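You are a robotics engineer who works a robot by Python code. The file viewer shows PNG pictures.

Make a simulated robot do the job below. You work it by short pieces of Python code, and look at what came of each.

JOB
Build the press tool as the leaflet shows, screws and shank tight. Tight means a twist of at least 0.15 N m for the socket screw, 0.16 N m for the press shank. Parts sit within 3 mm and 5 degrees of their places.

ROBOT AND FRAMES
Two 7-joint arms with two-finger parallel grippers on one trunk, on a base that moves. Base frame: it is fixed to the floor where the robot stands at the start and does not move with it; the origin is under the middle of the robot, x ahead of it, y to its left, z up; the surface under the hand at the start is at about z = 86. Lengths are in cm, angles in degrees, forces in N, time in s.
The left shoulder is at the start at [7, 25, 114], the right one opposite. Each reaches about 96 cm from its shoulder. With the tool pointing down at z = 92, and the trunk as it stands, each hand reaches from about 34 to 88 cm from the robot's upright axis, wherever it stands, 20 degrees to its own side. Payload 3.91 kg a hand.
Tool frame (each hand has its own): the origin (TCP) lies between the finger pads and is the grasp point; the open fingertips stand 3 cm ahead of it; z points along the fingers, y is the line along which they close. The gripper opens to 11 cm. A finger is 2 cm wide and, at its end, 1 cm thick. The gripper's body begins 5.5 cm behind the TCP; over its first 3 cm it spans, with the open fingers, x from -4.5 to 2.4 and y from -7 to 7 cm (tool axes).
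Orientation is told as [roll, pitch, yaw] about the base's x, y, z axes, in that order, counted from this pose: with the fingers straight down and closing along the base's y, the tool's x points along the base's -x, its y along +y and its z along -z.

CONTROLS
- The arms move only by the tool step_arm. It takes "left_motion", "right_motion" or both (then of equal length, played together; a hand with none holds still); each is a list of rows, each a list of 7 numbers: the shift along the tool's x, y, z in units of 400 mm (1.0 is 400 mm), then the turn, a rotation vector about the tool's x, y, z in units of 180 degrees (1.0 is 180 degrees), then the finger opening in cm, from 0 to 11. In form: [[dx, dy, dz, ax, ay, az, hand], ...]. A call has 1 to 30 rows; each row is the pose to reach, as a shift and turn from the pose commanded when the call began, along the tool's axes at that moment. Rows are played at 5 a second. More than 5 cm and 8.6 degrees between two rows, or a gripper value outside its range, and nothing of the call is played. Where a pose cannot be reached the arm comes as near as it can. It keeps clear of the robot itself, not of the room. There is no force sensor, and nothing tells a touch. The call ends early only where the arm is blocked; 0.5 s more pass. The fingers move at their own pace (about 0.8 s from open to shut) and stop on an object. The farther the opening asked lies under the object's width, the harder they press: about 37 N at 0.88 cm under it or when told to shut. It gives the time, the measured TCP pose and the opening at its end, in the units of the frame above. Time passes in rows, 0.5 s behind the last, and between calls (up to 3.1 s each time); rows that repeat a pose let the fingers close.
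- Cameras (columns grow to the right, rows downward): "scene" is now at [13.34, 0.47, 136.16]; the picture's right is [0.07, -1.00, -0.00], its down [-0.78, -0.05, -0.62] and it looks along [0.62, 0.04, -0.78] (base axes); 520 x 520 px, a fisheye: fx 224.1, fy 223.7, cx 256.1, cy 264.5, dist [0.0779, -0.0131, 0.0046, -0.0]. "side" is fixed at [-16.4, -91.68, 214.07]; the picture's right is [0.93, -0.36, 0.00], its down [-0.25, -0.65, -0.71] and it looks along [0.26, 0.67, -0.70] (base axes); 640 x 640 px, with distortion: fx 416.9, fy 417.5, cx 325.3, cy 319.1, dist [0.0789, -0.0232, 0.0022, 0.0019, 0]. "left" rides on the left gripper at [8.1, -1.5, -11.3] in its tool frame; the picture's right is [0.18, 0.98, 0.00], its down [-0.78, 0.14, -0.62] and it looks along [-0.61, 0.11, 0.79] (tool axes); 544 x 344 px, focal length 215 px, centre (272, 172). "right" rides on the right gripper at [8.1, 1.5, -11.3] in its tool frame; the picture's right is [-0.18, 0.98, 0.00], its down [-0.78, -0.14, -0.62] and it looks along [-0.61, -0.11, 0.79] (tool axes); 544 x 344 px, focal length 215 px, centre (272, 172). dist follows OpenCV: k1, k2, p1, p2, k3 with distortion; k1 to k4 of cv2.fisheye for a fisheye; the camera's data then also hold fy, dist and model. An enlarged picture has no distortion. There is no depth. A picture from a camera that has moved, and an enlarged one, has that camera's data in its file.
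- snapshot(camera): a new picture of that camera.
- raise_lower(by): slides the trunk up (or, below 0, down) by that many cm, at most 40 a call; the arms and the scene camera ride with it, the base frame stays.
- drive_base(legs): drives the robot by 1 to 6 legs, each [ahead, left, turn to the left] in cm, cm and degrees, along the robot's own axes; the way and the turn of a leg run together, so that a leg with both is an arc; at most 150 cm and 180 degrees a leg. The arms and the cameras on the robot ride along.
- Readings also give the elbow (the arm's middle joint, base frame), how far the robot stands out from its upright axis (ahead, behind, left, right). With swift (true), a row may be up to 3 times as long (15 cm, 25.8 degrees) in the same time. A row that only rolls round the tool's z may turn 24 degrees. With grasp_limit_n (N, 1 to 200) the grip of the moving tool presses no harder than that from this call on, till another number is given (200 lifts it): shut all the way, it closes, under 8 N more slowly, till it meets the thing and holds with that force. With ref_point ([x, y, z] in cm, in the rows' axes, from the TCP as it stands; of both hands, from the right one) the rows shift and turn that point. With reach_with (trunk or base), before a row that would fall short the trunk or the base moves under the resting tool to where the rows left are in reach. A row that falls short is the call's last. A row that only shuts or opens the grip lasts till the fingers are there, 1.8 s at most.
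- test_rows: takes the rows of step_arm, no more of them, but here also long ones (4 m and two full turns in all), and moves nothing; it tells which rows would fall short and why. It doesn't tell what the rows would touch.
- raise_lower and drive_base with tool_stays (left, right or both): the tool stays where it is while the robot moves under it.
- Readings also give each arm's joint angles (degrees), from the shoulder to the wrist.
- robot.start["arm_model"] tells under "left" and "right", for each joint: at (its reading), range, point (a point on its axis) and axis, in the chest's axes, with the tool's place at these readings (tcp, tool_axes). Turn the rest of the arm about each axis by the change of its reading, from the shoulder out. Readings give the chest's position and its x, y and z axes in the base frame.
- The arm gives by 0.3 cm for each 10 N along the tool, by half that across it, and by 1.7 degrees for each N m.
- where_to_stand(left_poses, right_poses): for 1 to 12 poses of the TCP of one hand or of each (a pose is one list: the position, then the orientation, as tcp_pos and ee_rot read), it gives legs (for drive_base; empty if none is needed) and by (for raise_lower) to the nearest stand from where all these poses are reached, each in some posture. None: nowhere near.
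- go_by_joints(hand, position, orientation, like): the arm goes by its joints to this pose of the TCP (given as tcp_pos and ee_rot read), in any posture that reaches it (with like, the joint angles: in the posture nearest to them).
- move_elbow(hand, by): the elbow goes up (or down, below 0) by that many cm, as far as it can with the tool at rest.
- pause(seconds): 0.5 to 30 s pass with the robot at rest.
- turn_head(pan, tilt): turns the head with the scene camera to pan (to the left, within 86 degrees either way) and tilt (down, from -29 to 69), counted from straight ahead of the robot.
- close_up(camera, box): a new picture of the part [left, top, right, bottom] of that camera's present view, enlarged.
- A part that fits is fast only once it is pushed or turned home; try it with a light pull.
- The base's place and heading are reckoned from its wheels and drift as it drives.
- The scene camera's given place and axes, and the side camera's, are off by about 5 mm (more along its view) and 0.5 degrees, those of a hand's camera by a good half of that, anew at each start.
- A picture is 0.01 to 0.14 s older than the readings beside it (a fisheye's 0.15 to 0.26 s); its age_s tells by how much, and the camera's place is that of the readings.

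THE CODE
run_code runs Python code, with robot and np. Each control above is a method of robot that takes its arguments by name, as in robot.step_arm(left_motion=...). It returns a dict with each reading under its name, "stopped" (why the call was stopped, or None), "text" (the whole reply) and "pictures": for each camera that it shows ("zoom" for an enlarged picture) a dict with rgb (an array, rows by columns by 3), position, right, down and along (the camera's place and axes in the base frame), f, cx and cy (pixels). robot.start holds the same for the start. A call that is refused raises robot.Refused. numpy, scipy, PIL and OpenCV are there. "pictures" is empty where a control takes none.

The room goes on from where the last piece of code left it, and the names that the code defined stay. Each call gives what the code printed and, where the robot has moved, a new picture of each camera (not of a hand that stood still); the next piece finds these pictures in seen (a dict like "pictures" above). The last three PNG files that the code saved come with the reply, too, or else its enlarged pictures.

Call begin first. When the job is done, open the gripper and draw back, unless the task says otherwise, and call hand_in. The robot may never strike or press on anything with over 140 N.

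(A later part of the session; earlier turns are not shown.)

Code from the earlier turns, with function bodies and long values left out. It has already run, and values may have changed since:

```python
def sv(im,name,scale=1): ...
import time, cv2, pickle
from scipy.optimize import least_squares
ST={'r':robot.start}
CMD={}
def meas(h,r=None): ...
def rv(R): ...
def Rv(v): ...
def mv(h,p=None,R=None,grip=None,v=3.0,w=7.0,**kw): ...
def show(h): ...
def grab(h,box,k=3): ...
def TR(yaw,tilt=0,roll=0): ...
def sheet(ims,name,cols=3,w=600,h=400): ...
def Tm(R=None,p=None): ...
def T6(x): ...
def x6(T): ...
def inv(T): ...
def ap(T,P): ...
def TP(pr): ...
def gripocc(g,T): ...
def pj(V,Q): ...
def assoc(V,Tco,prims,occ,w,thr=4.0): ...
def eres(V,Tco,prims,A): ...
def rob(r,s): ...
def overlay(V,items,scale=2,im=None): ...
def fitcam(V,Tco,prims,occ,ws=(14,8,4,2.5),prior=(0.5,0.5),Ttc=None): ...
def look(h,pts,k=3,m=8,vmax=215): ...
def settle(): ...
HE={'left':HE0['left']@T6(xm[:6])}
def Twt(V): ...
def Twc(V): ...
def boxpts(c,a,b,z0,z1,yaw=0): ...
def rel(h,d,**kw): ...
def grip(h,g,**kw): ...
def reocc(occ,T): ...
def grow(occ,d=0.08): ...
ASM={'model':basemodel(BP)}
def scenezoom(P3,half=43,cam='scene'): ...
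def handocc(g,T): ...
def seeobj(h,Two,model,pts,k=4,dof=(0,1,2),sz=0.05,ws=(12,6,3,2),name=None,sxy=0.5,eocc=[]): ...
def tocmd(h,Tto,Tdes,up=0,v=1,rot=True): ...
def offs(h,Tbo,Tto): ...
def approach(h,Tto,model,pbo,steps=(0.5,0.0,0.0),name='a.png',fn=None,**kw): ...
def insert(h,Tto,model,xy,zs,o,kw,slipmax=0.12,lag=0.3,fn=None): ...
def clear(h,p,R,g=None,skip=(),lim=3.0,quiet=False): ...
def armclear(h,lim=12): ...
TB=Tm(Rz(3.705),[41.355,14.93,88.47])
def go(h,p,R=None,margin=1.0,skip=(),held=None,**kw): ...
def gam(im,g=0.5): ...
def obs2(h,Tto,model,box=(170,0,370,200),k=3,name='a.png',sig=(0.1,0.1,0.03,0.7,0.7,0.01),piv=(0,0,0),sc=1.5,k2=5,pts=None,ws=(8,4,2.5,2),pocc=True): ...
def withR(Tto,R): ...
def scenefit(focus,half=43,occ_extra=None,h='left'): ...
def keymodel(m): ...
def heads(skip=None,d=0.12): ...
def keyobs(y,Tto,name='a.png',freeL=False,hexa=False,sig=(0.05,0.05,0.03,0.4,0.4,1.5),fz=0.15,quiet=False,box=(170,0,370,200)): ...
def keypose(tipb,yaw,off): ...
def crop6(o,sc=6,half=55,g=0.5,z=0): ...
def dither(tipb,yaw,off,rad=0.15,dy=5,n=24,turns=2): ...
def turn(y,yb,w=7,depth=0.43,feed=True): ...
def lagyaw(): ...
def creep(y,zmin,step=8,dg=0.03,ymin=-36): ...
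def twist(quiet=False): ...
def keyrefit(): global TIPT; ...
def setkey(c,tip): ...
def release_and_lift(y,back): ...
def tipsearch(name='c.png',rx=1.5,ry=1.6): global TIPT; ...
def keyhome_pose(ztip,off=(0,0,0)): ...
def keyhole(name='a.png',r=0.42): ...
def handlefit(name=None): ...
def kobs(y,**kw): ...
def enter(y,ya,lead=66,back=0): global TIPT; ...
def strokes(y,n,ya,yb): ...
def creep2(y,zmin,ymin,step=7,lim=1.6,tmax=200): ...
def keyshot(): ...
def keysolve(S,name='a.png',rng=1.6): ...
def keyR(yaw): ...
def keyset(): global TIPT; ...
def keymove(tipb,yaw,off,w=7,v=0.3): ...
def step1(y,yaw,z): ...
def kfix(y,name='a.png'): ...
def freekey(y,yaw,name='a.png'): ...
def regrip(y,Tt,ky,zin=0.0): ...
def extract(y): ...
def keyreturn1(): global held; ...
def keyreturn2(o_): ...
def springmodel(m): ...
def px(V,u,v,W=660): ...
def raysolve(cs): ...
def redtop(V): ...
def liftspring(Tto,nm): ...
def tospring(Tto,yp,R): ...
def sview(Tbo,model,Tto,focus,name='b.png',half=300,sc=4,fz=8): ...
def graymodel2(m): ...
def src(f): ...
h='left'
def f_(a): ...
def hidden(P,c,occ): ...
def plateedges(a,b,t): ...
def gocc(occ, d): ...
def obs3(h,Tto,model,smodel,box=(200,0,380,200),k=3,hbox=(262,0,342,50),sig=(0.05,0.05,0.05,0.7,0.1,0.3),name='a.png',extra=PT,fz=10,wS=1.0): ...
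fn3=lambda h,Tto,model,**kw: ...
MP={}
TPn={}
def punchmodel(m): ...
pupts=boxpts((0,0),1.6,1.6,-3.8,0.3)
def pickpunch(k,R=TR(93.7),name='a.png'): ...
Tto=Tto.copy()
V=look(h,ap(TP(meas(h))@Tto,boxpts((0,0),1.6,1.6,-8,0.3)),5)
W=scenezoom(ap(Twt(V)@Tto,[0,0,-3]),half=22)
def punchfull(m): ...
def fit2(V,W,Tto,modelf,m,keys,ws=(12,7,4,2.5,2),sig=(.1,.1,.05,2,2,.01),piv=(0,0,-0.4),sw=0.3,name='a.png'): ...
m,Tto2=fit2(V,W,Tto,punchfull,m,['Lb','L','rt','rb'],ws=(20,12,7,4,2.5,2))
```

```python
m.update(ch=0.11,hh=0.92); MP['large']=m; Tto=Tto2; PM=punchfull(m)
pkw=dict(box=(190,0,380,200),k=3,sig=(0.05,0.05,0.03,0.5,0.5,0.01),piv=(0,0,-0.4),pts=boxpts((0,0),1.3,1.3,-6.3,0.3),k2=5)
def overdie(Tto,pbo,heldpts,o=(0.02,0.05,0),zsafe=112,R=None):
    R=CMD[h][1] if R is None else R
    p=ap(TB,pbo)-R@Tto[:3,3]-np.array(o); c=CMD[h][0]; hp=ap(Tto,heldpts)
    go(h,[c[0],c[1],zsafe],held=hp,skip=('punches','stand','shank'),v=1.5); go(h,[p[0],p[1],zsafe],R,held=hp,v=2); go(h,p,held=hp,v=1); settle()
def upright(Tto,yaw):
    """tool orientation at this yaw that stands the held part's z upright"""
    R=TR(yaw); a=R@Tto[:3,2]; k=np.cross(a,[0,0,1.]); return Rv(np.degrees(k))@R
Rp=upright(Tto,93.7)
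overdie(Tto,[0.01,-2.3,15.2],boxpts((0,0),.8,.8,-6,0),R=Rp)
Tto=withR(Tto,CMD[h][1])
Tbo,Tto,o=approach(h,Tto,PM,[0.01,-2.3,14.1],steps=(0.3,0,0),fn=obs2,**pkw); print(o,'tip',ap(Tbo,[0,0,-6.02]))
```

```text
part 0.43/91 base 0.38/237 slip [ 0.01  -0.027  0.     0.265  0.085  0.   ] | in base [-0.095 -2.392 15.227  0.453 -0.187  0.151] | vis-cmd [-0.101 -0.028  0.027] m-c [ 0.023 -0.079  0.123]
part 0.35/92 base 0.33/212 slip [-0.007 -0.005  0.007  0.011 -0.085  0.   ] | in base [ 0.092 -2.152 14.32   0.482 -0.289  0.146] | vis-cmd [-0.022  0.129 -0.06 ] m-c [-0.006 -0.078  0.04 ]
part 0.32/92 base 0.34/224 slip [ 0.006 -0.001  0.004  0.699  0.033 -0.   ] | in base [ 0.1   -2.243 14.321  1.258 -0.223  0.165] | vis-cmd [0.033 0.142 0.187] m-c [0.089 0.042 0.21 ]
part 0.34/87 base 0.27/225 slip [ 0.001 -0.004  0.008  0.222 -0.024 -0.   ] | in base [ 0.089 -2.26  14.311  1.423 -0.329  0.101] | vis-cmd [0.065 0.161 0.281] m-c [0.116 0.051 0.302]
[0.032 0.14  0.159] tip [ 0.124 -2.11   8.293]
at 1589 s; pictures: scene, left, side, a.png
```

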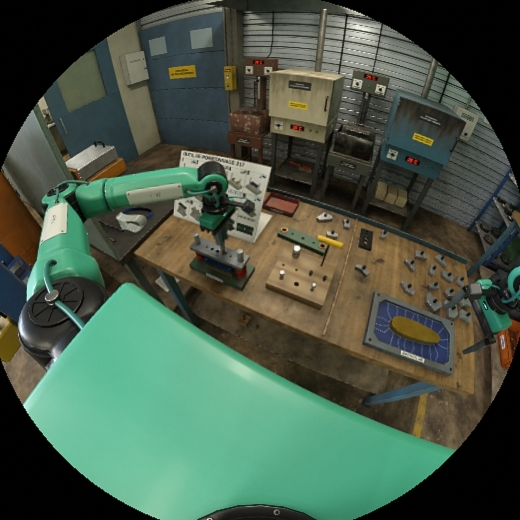

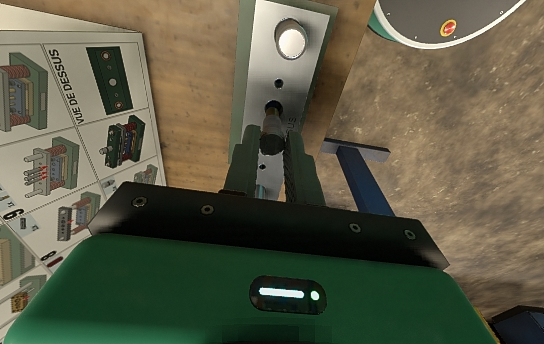

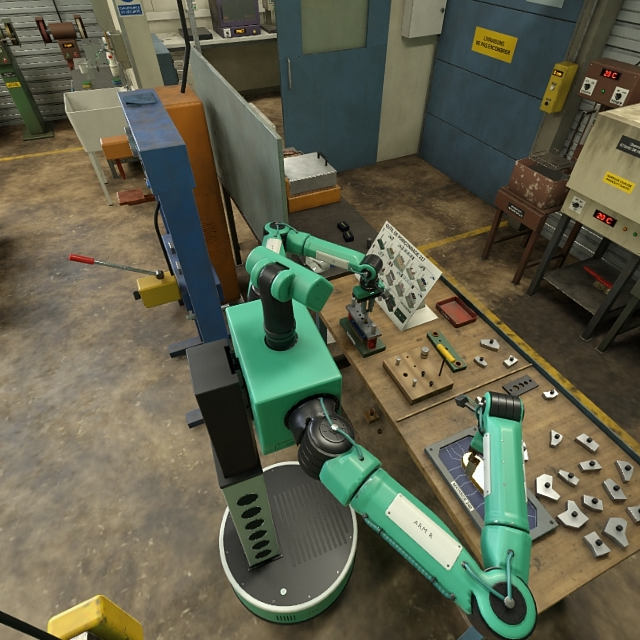

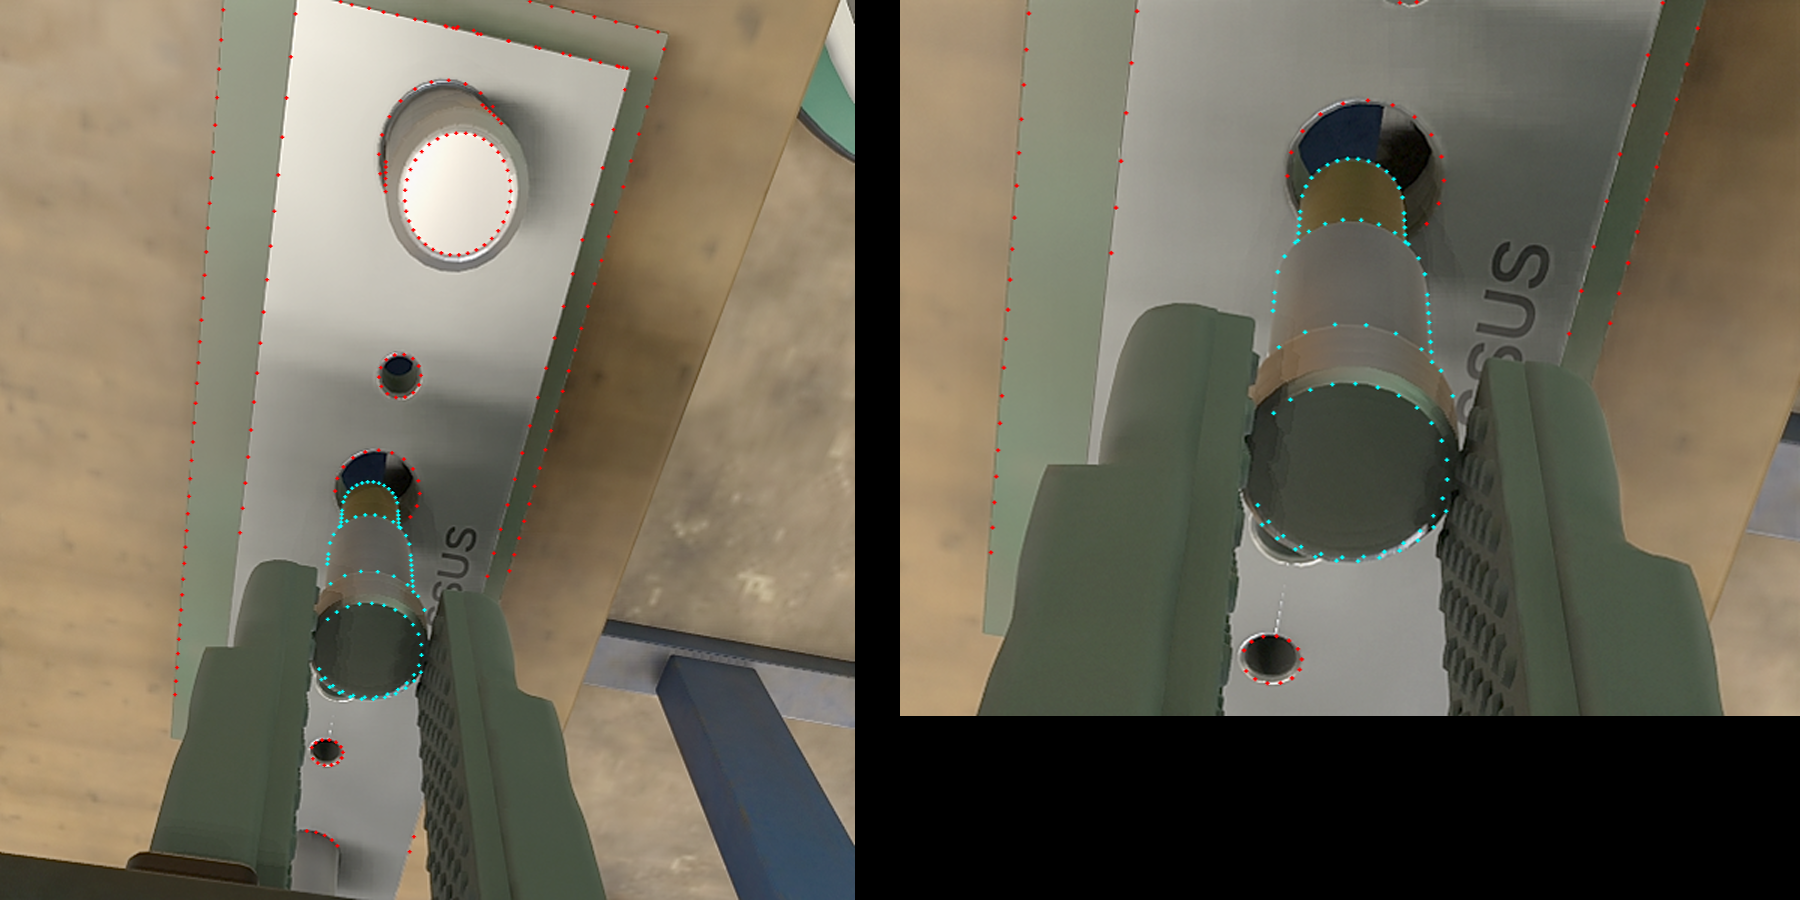

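```python
def obs4(h,Tto,model,box=(190,0,380,200),k=3,name='a.png',sig=(0.05,0.05,0.03,1.0,0.5,0.01),piv=(0,0,-0.4),pts=None,k2=5,ws=(7,4,2.5,2),sw=0.04,fz=9,ret=None):
    H=HE[h]; bm=ASM['model']; V=grab(h,box,k); Tcb=inv(Twc(V))@TB; Tcp=inv(H)@Tto
    V2=V if pts is None else look(h,ap(Twt(V)@Tto,pts),k2)
    ob=bm[1]+grow(reocc(model[1],inv(Tcp)@Tcb),0.25)
    Tcb,e2,n2,x2=fitcam(V,Tcb,bm[0],ob,ws=(8,4,2.5,2),prior=(0.3,0.05),Ttc=H); Tbt=inv(H@Tcb)
    W=scenefit([0,Tbt[1,3]/2,fz],occ_extra=grow(reocc(model[1],inv(Tbt@Tto)),0.25)); Tsb=W['Tsb']
    Pv=Tm(p=piv); x=np.zeros(9); sg=np.r_[sig,sw,sw,sw]
    def un(x):
        T=Tto@Pv@T6(x[:6])@inv(Pv); return T,inv(H)@T,Tsb@Tm(p=x[6:])@Tbt@T
    for w in ws:
        T,Tc,Ts=un(x); oc=model[1]+grow(reocc(bm[1],Tbt@T),0.03)
        A=assoc(V2,Tc,model[0],oc+gripocc(V['g'],T),w,3); B=assoc(W,Ts,model[0],oc+handocc(V['g'],T),w*0.7,3)
        def f(x):
            T,Tc,Ts=un(x)
            return np.r_[rob(eres(V2,Tc,model[0],A),max(w/5,.5))*A['wt'],rob(eres(W,Ts,model[0],B),max(w/7,.3))*B['wt']*1.5,x/sg]
        x=least_squares(f,x,x_scale=sg).x
    T,Tc,Ts=un(x); Tbo=Tbt@T; md=lambda r: np.median(abs(r)) if len(r) else 0
    print('part %.2f/%d head %.2f/%d base %.2f/%d'%(md(eres(V2,Tc,model[0],A)),len(A['k']),md(eres(W,Ts,model[0],B)),len(B['k']),e2,n2),'slip',x[:5],'hs',x[6:])
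    print('   in base',x6(Tbo)[:5],'| vis-cmd',ap(TB,Tbt[:3,3])-CMD[h][0],'m-c',meas(h)[0]-CMD[h][0])
    if name:
        i1=overlay(dict(V2,rgb=gam(V2['rgb'],0.7)),[(Tcb,bm[0],ob+gripocc(V['g'],inv(Tbt))),(Tc,model[0],oc+gripocc(V['g'],T))],1.5)
        i2=overlay(dict(W,rgb=gam(W['rgb'],0.7)),[(Tsb,bm[0],W['ob']),(Ts,model[0],oc+handocc(V['g'],T))],4)
        c=pj(W,ap(Ts,np.array([[0,0,-2.5]])))[0]*4; sheet([i1,cv2.getRectSubPix(i2,(900,900),(float(c[0]),float(c[1])))],name,2,900,900)
    ST['V']=V; V['Tcb']=Tcb
    return Tbo,T
Tbo,Tto=obs4(h,Tto,PM,pts=pkw['pts']); print('tip',ap(Tbo,[0,0,-6.02]))
```

```text
scene base 0.33/537
part 0.40/90 head 0.40/61 base 0.27/221 slip [-0.009  0.018 -0.038  0.005 -0.025] hs [-0.14   0.05  -0.069]
   in base [ 0.081 -2.24  14.27   1.426 -0.355] | vis-cmd [0.065 0.161 0.278] m-c [0.116 0.051 0.302]
tip [ 0.118 -2.09   8.252]
at 1589 s; pictures: a.png
```

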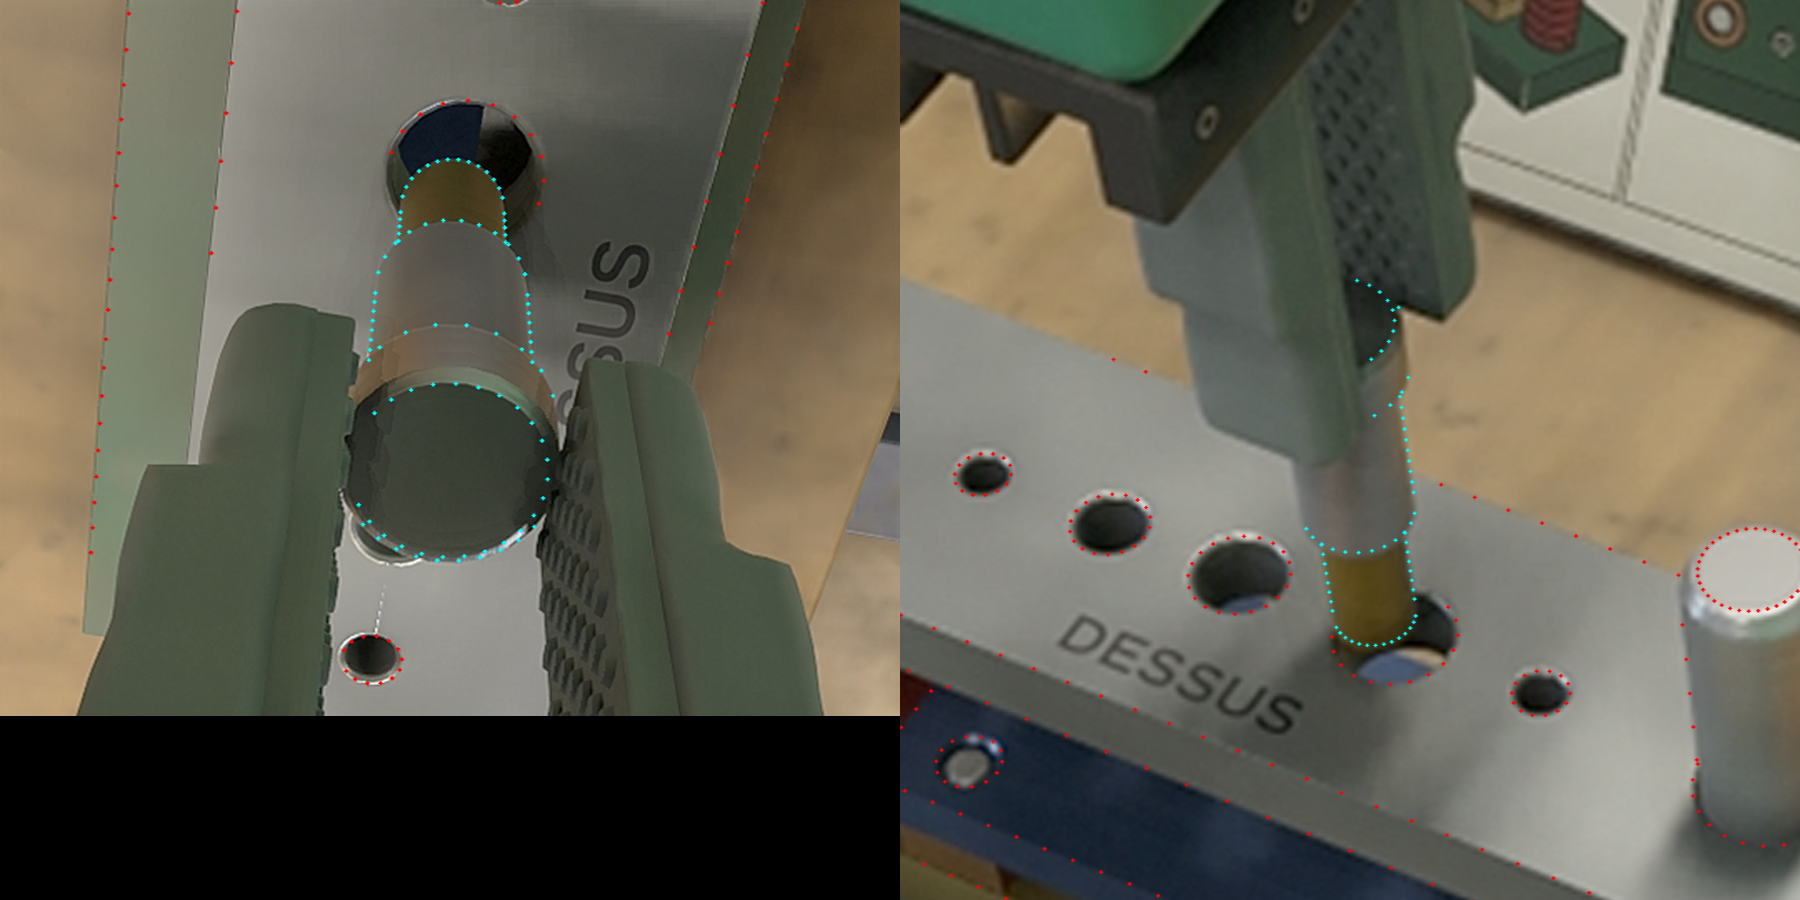

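```python
def tipfit(Tbo,m,V=None,name='a.png'):
    """place of the punch's tip in the base frame from the hand and head cameras alone"""
    bm=ASM['model']; V=ST['V']; V2=look(h,ap(TB@Tbo,boxpts((0,0),1.3,1.3,-6.3,-2)),6); Tcb=V['Tcb']
    W=scenefit([0,0,8],occ_extra=grow(reocc(PM[1],inv(Tbo)),0.25)); Tsb=W['Tsb']
    pr=[('s',(0,0),m['rt'],-m['L']+.1,-m['L']+1.2,6),('c',(0,0,-m['L']),m['rt'],20,'near')]; x=np.zeros(3)
    for w in (8,5,3,2):
        T=Tm(p=x)@Tbo; oc=PM[1]+reocc(bm[1],T); A=assoc(V2,Tcb@T,pr,oc,w,3); B=assoc(W,Tsb@T,pr,oc,w,3)
        x=least_squares(lambda x:np.r_[rob(eres(V2,Tcb@Tm(p=x)@Tbo,pr,A),.5)*A['wt'],rob(eres(W,Tsb@Tm(p=x)@Tbo,pr,B),.3)*B['wt']*2,x*0.1],x).x
    T=Tm(p=x)@Tbo; print('tip',ap(T,[0,0,-m['L']]),'d',x,np.median(abs(eres(V2,Tcb@T,pr,A))),np.median(abs(eres(W,Tsb@T,pr,B))))
    i2=overlay(dict(W,rgb=gam(W['rgb'],0.7)),[(Tsb,bm[0],W['ob']),(Tsb@T,pr,oc)],6); c=pj(W,ap(Tsb@T,np.array([[0,0,-5.5]])))[0]*6
    sheet([overlay(dict(V2,rgb=gam(V2['rgb'],0.7)),[(Tcb,bm[0],bm[1]),(Tcb@T,pr,oc)],1.5),cv2.getRectSubPix(i2,(900,900),(float(c[0]),float(c[1])))],name,2,900,900)
tipfit(Tbo,m,name='b.png')
rel(h,[0,0,0.8],v=0.2); settle()
Tbo,Tto=obs4(h,Tto,PM,pts=pkw['pts']); print('tip',ap(Tbo,[0,0,-6.02])); tipfit(Tbo,m,name='c.png')
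```

```text
scene base 0.31/534
tip [ 0.102 -1.934  7.816] d [-0.016  0.156 -0.432] 0.37868742990083026 0.2742679685328153
scene base 0.30/553
part 0.48/94 head 0.21/66 base 0.33/227 slip [-0.008  0.02  -0.036 -0.041 -0.075] hs [-0.141  0.04  -0.074]
   in base [-0.045 -2.218 14.672  1.341 -0.374] | vis-cmd [-0.051  0.157 -0.085] m-c [-0.004  0.071  0.012]
tip [-0.006 -2.077  8.654]
scene base 0.30/551
tip [-0.032 -1.942  8.306] d [-0.026  0.135 -0.344] 0.8869011084819726 0.11400658467683505
at 1591 s; pictures: scene, left, side, b.png, a.png, c.png
```

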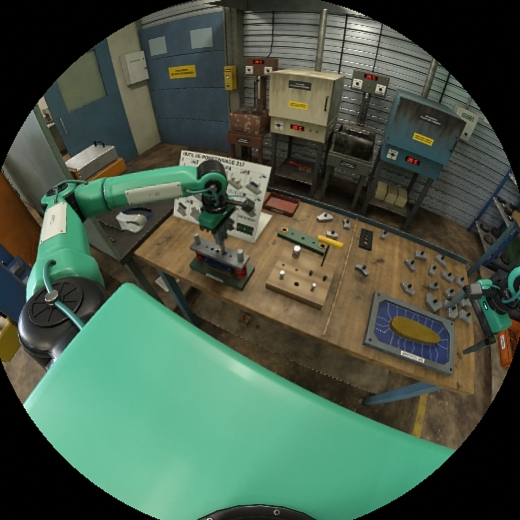

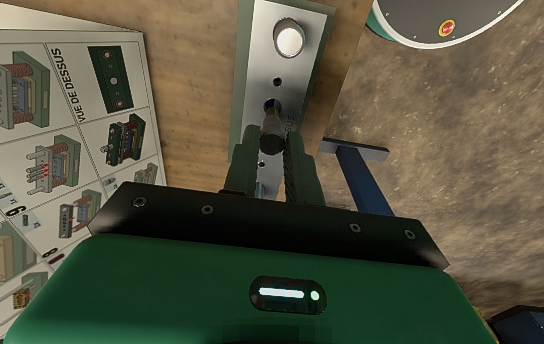

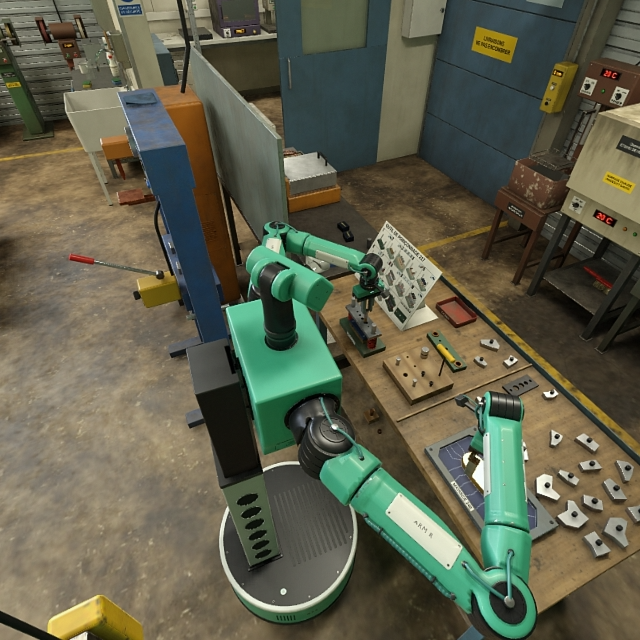

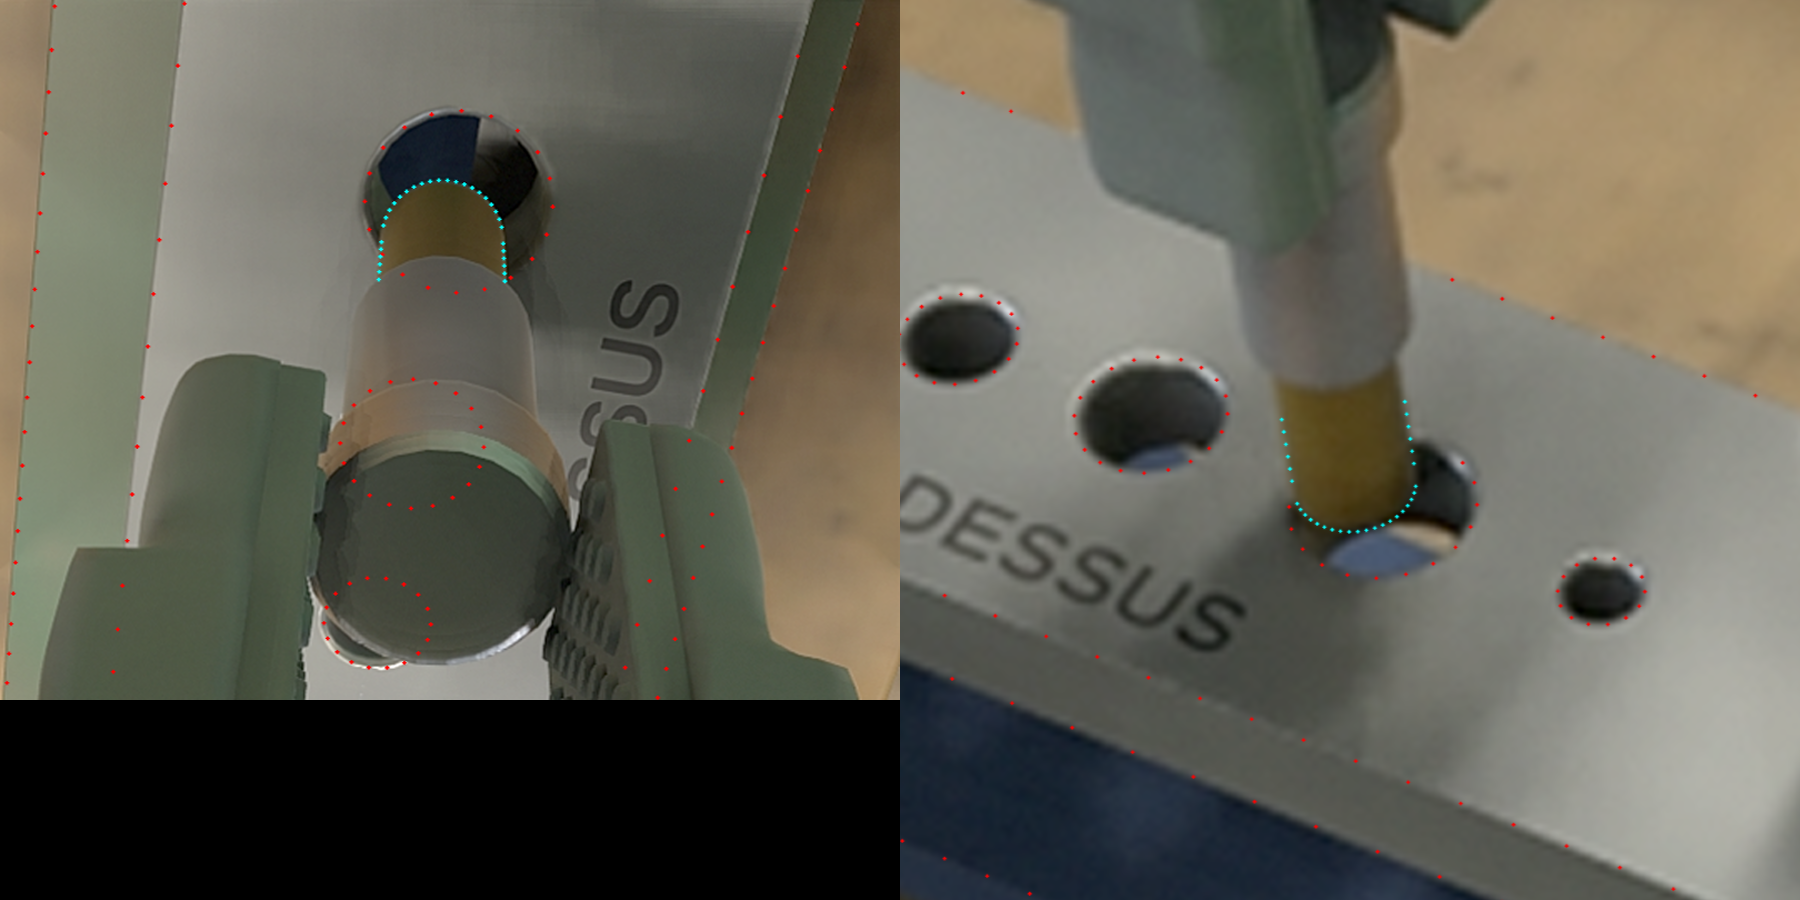

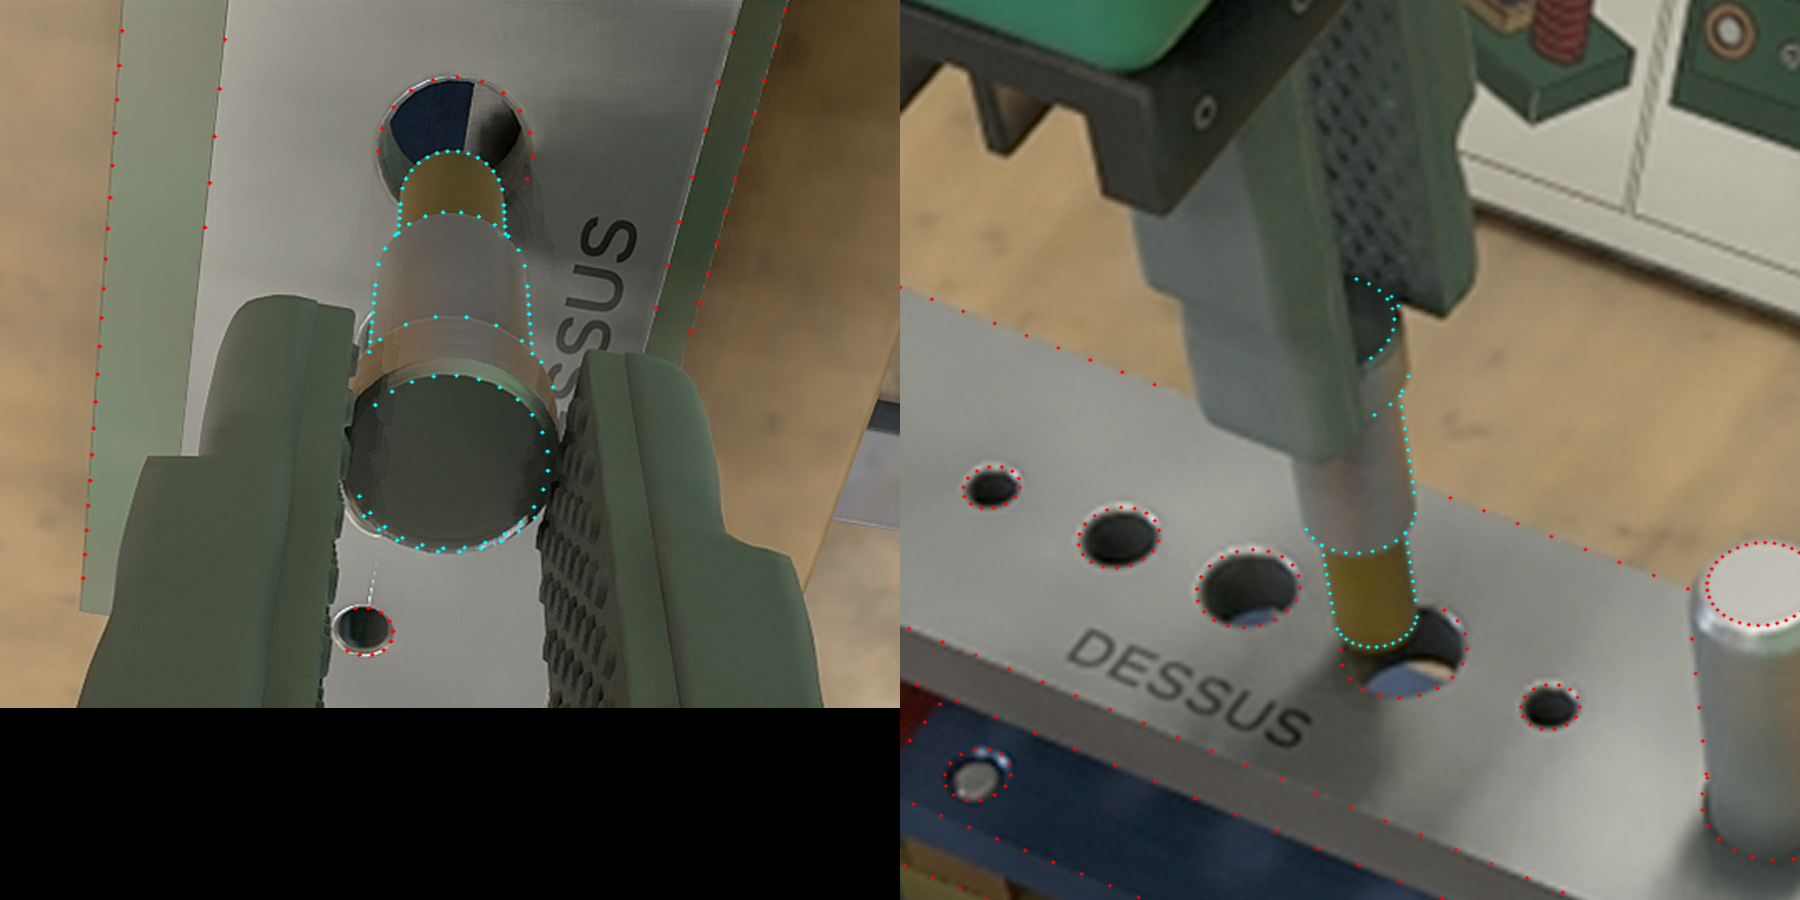

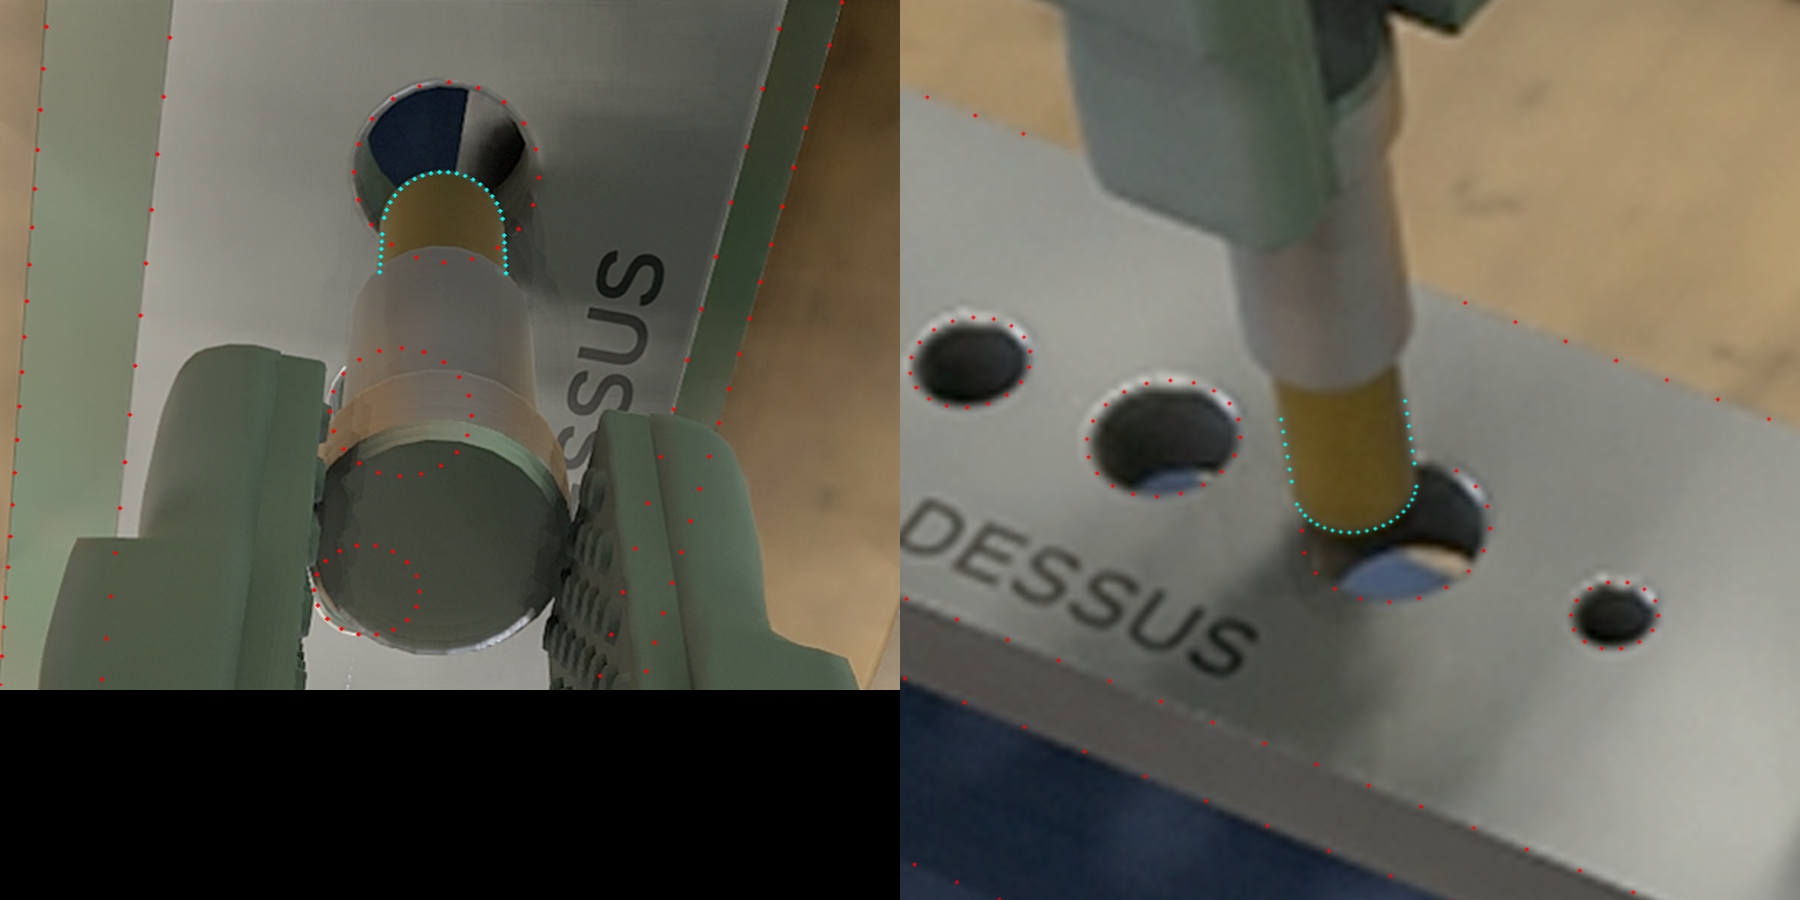

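```python
def obs5(h,Tto,modelf,m,keys=(),box=(190,0,380,200),k=3,name='a.png',sig=(0.05,0.05,0.03,1.0,0.5,0.01),piv=(0,0,-0.4),pts=None,k2=5,ws=(7,4,2.5,2),sw=0.025,fz=9,cz=-2.5):
    H=HE[h]; bm=ASM['model']; V=grab(h,box,k); Tcb=inv(Twc(V))@TB; Tcp=inv(H)@Tto; model=modelf(m); nk=len(keys)
    V2=V if pts is None else look(h,ap(Twt(V)@Tto,pts),k2)
    ob=bm[1]+grow(reocc(model[1],inv(Tcp)@Tcb),0.25)
    Tcb,e2,n2,x2=fitcam(V,Tcb,bm[0],ob,ws=(8,4,2.5,2),prior=(0.3,0.05),Ttc=H); Tbt=inv(H@Tcb)
    W=scenefit([0,Tbt[1,3]/2,fz],occ_extra=grow(reocc(model[1],inv(Tbt@Tto)),0.25)); Tsb=W['Tsb']
    Pv=Tm(p=piv); x=np.zeros(9+nk); sg=np.r_[sig,sw,sw,sw,np.ones(nk)]
    def un(x):
        mm=dict(m); mm.update({k_:m[k_]+x[9+i] for i,k_ in enumerate(keys)})
        T=Tto@Pv@T6(x[:6])@inv(Pv); return mm,T,inv(H)@T,Tsb@Tm(p=x[6:9])@Tbt@T
    for w in ws:
        mm,T,Tc,Ts=un(x); model=modelf(mm); oc=model[1]+grow(reocc(bm[1],Tbt@T),0.03)
        A=assoc(V2,Tc,model[0],oc+gripocc(V['g'],T),w,3); B=assoc(W,Ts,model[0],oc+handocc(V['g'],T),w*0.7,3)
        def f(x):
            mm,T,Tc,Ts=un(x); pr=modelf(mm)[0]
            return np.r_[rob(eres(V2,Tc,pr,A),max(w/5,.5))*A['wt'],rob(eres(W,Ts,pr,B),max(w/7,.3))*B['wt']*1.5,x/sg]
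        x=least_squares(f,x,x_scale='jac').x
    mm,T,Tc,Ts=un(x); model=modelf(mm); Tbo=Tbt@T; md=lambda r: np.median(abs(r)) if len(r) else 0
    print('part %.2f/%d head %.2f/%d base %.2f/%d'%(md(eres(V2,Tc,model[0],A)),len(A['k']),md(eres(W,Ts,model[0],B)),len(B['k']),e2,n2),'slip',x[:5],'hs',x[6:9],{k_:round(float(mm[k_]),3) for k_ in keys})
    print('   in base',x6(Tbo)[:5],'tip',ap(Tbo,[0,0,-mm.get('L',0)]),'| vis-cmd',ap(TB,Tbt[:3,3])-CMD[h][0],'m-c',meas(h)[0]-CMD[h][0])
    if name:
        i1=overlay(dict(V2,rgb=gam(V2['rgb'],0.7)),[(Tcb,bm[0],ob+gripocc(V['g'],inv(Tbt))),(Tc,model[0],oc+gripocc(V['g'],T))],1.5)
        i2=overlay(dict(W,rgb=gam(W['rgb'],0.7)),[(Tsb,bm[0],W['ob']),(Ts,model[0],oc+handocc(V['g'],T))],4)
        c=pj(W,ap(Ts,np.array([[0,0,cz]])))[0]*4; sheet([i1,cv2.getRectSubPix(i2,(900,900),(float(c[0]),float(c[1])))],name,2,900,900)
    ST['V']=V; V['Tcb']=Tcb; ST['m']=mm
    return Tbo,T
pp=boxpts((0,0),1.3,1.3,-6.8,0.3)
Ti=Tto@Tm(p=[0,0,-.4])@Tm(Rv([1.2,0,0]))@Tm(p=[0,0,.4])
Tbo,Tto=obs5(h,Ti,punchfull,dict(m,L=6.4,Lb=3.95),('L','Lb','rt','rb','rh','hh'),pts=pp,sig=(.1,.1,.15,2,.5,.01),ws=(8,5,3,2,2)); print(x6(Tto)[:3])
```

```text
scene base 0.30/552
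part 0.22/91 head 0.20/65 base 0.33/227 slip [-0.007  0.096 -0.179 -0.938  0.079] hs [-0.012  0.013 -0.002] {'L': 6.184, 'Lb': 3.885, 'rt': 0.594, 'rb': 0.768, 'rh': 0.978, 'hh': 0.932}
   in base [-0.051 -2.116 14.499  1.603 -0.293] tip [-0.019 -1.943  8.318] | vis-cmd [-0.051  0.157 -0.084] m-c [-0.004  0.071  0.012]
[-0.108 -0.012  2.426]
at 1591 s; pictures: a.png
```

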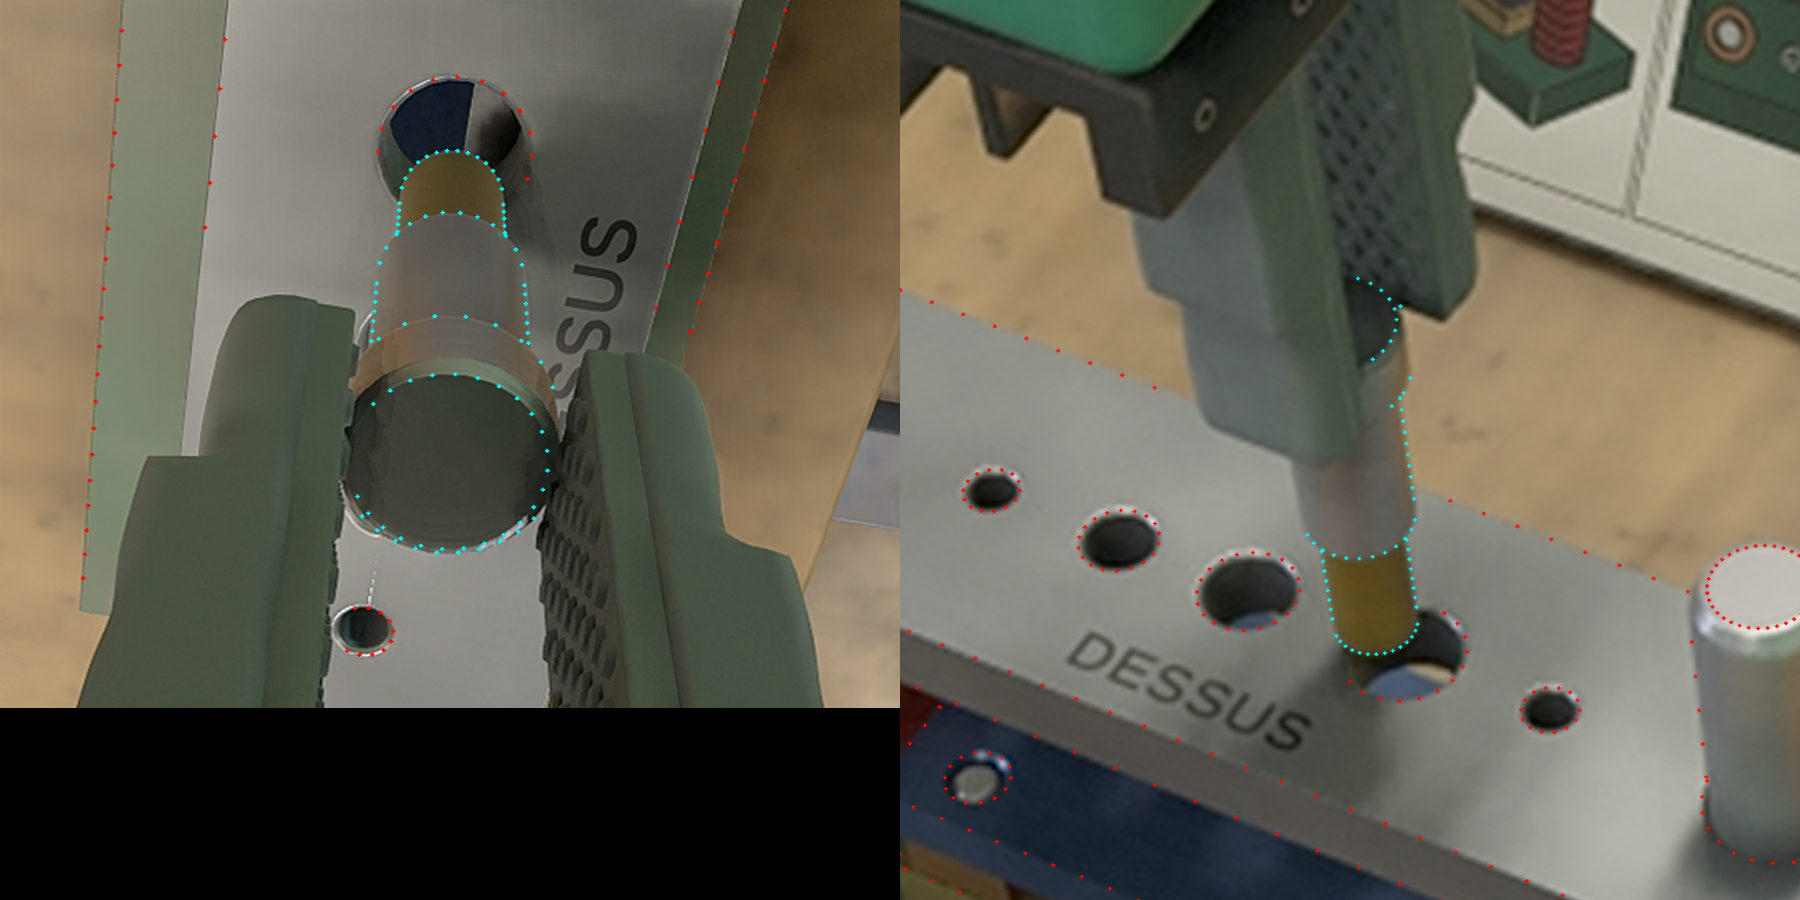

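```python
m=dict(ST['m']); MP['large']=m; PM=punchfull(m)
fn5=lambda h,Tto,model,**kw: obs5(h,Tto,punchfull,ST['m'],(),pts=pp,**kw)
o=offs(h,Tbo,Tto); Rp=upright(Tto,93.7)
mv(h,ap(TB,[0.01,-2.3,14.7])-Rp@Tto[:3,3]-[0,0.12,0],Rp,v=0.3,w=1); settle(); Tto=withR(Tto,Rp)
Tbo,Tto,o=approach(h,Tto,PM,[0.01,-2.3,14.35],steps=(0,0),fn=fn5); print(o)
```

```text
scene base 0.31/564
part 0.27/92 head 0.17/66 base 0.43/216 slip [ 0.004  0.007 -0.011 -0.066  0.015] hs [-0.021  0.013 -0.008] {}
   in base [ 0.081 -2.327 14.667  0.052  0.058] tip [ 0.074 -2.321  8.483] | vis-cmd [ 0.071  0.085 -0.022] m-c [ 0.317 -0.084  0.053]
scene base 0.31/549
part 0.25/91 head 0.22/66 base 0.34/217 slip [-0.002  0.002 -0.005  0.011 -0.028] hs [-0.016  0.014 -0.004] {}
   in base [-0.037 -2.301 14.345  0.055 -0.001] tip [-0.037 -2.295  8.162] | vis-cmd [ 0.025  0.079 -0.022] m-c [ 0.099 -0.007 -0.04 ]
scene base 0.31/548
part 0.26/90 head 0.21/65 base 0.37/216 slip [-0.001 -0.001  0.002  0.001 -0.019] hs [-0.014  0.017 -0.001] {}
   in base [-0.035 -2.306 14.345  0.064 -0.023] tip [-0.032 -2.299  8.161] | vis-cmd [-0.003  0.073 -0.029] m-c [ 0.067 -0.009 -0.045]
[ 0.017  0.082 -0.025]
at 1594 s; pictures: scene, side, a.png
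```

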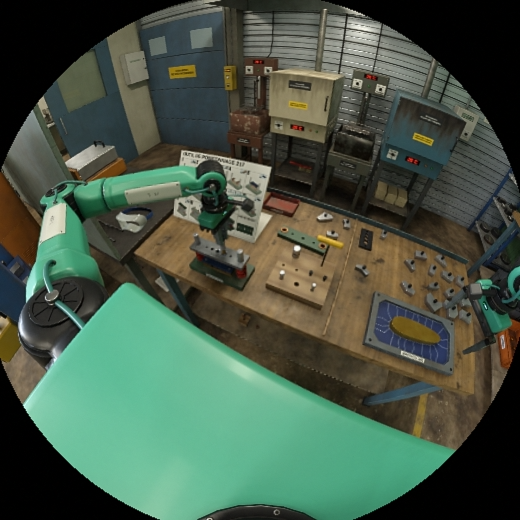

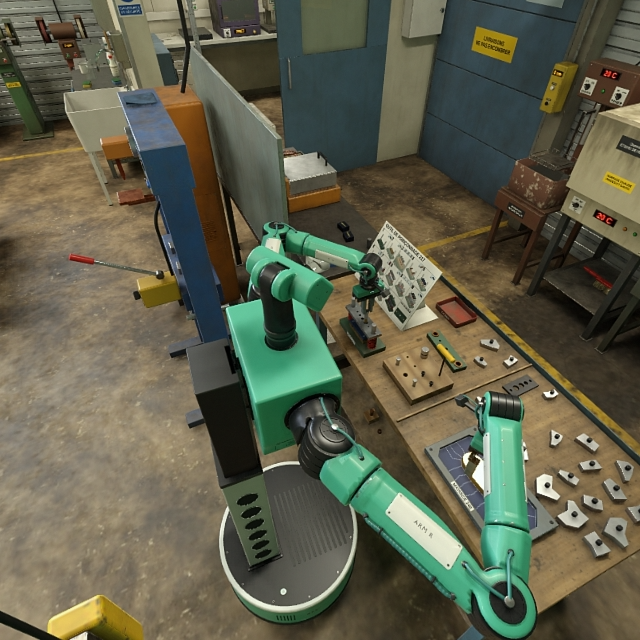

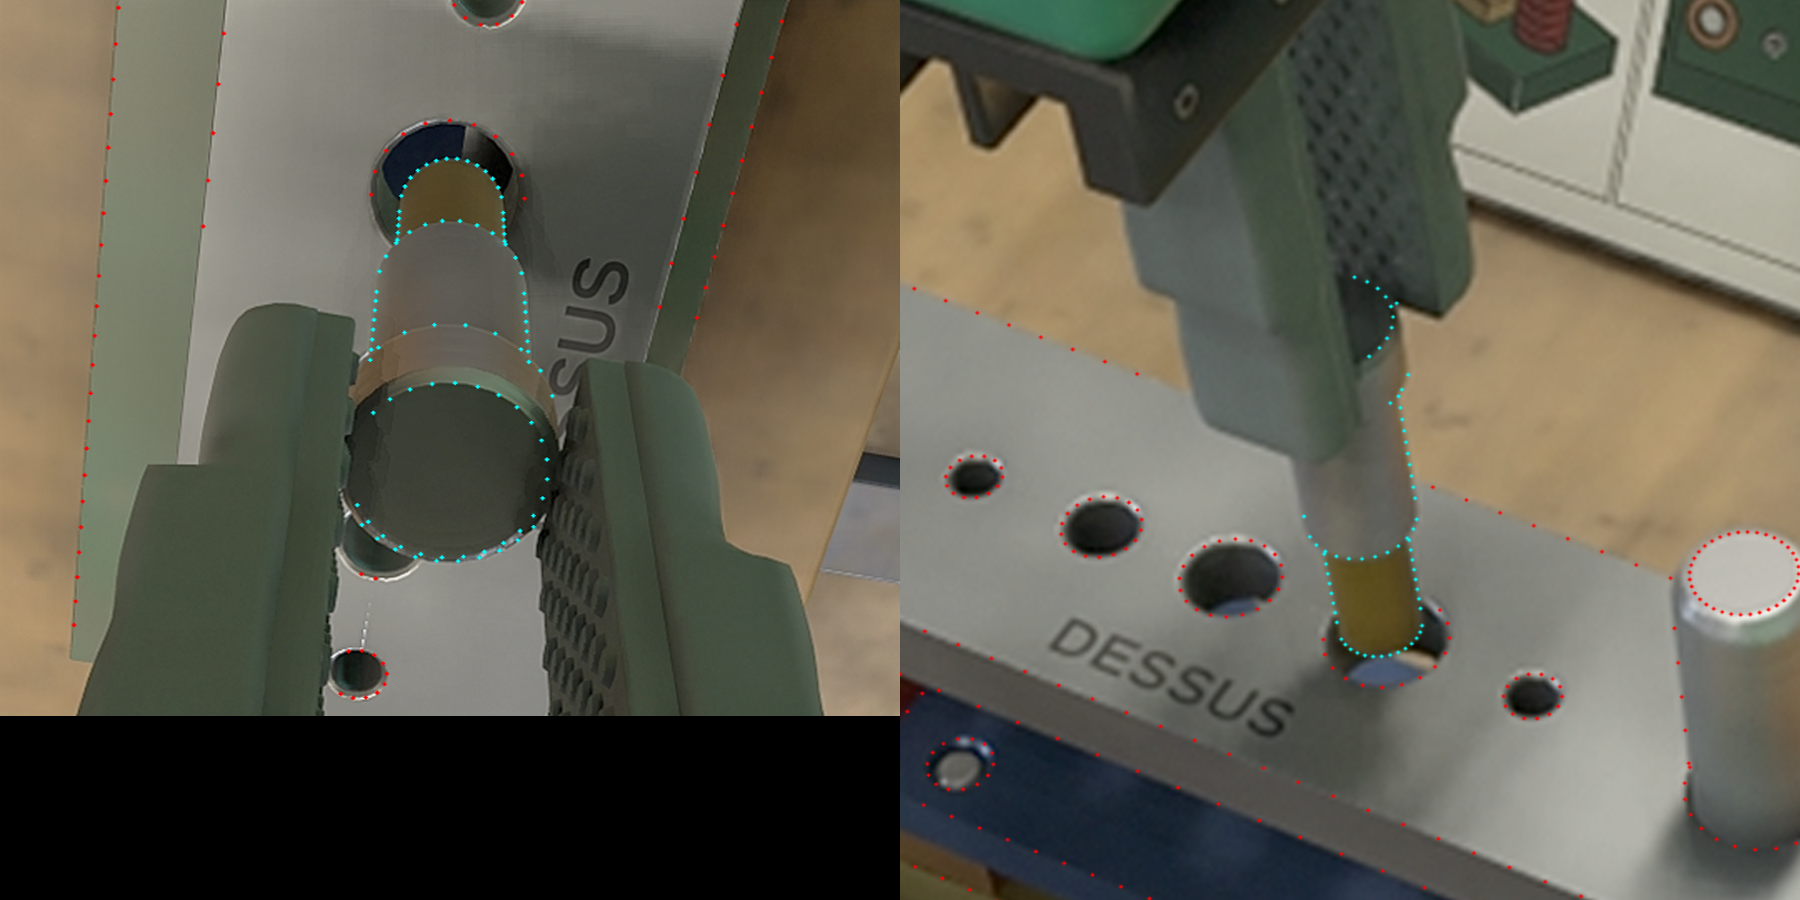

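```python
Tbo,Tto,ok=insert(h,Tto,PM,(0.01,-2.3),[13.5,12.3,11.85],o,{},fn=fn5,lag=0.22); print(ok)
if ok:
    o=0.5*o+0.5*offs(h,Tbo,Tto)
    Tbo,Tto,ok=insert(h,Tto,PM,(0.01,-2.3),[11.4,10.8],o,{},fn=fn5,lag=0.22); print(ok)
```

```text
scene base 0.32/517
part 0.35/73 head 0.17/46 base 0.38/213 slip [ 0.002  0.001 -0.001  0.023 -0.019] hs [-0.015  0.008 -0.006] {}
   in base [-0.047 -2.191 13.459  0.047 -0.062] tip [-0.041 -2.186  7.275] | vis-cmd [-0.049  0.182 -0.066] m-c [-0.006  0.126 -0.016]
scene base 0.34/504
part 0.43/66 head 0.13/34 base 0.42/209 slip [-0.002 -0.002  0.001  0.034 -0.018] hs [-0.011  0.004 -0.006] {}
   in base [ 0.029 -2.245 12.239  0.083 -0.041] tip [ 0.033 -2.236  6.055] | vis-cmd [ 0.036  0.137 -0.108] m-c [ 0.046  0.047 -0.167]
scene base 0.31/491
part 0.37/67 head 0.16/34 base 0.39/204 slip [-0.    -0.004  0.007  0.028  0.144] hs [-0.005  0.006  0.   ] {}
   in base [-0.031 -2.2   11.803  0.116  0.081] tip [-0.04  -2.188  5.62 ] | vis-cmd [-0.031  0.179 -0.131] m-c [-0.086  0.105 -0.227]
True
scene base 0.32/486
part 0.42/51 head 0.19/19 base 0.34/204 slip [-0.003 -0.003  0.004 -0.068  0.336] hs [-0.003  0.006  0.001] {}
   in base [ 0.045 -2.35  11.386  0.02   0.392] tip [ 0.003 -2.348  5.202] | vis-cmd [ 0.031  0.084 -0.096] m-c [ 0.08  -0.079 -0.021]
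scene base 0.30/460
part 0.35/49 head 0.23/19 base 0.35/205 slip [ 0.003 -0.     0.003  0.181 -0.032] hs [-0.006  0.005 -0.001] {}
   in base [ 0.052 -2.372 10.815  0.293  0.43 ] tip [ 0.006 -2.341  4.631] | vis-cmd [ 0.04   0.058 -0.075] m-c [-0.01   0.069 -0.076]
True
at 1603 s; pictures: scene, left, side, a.png
```

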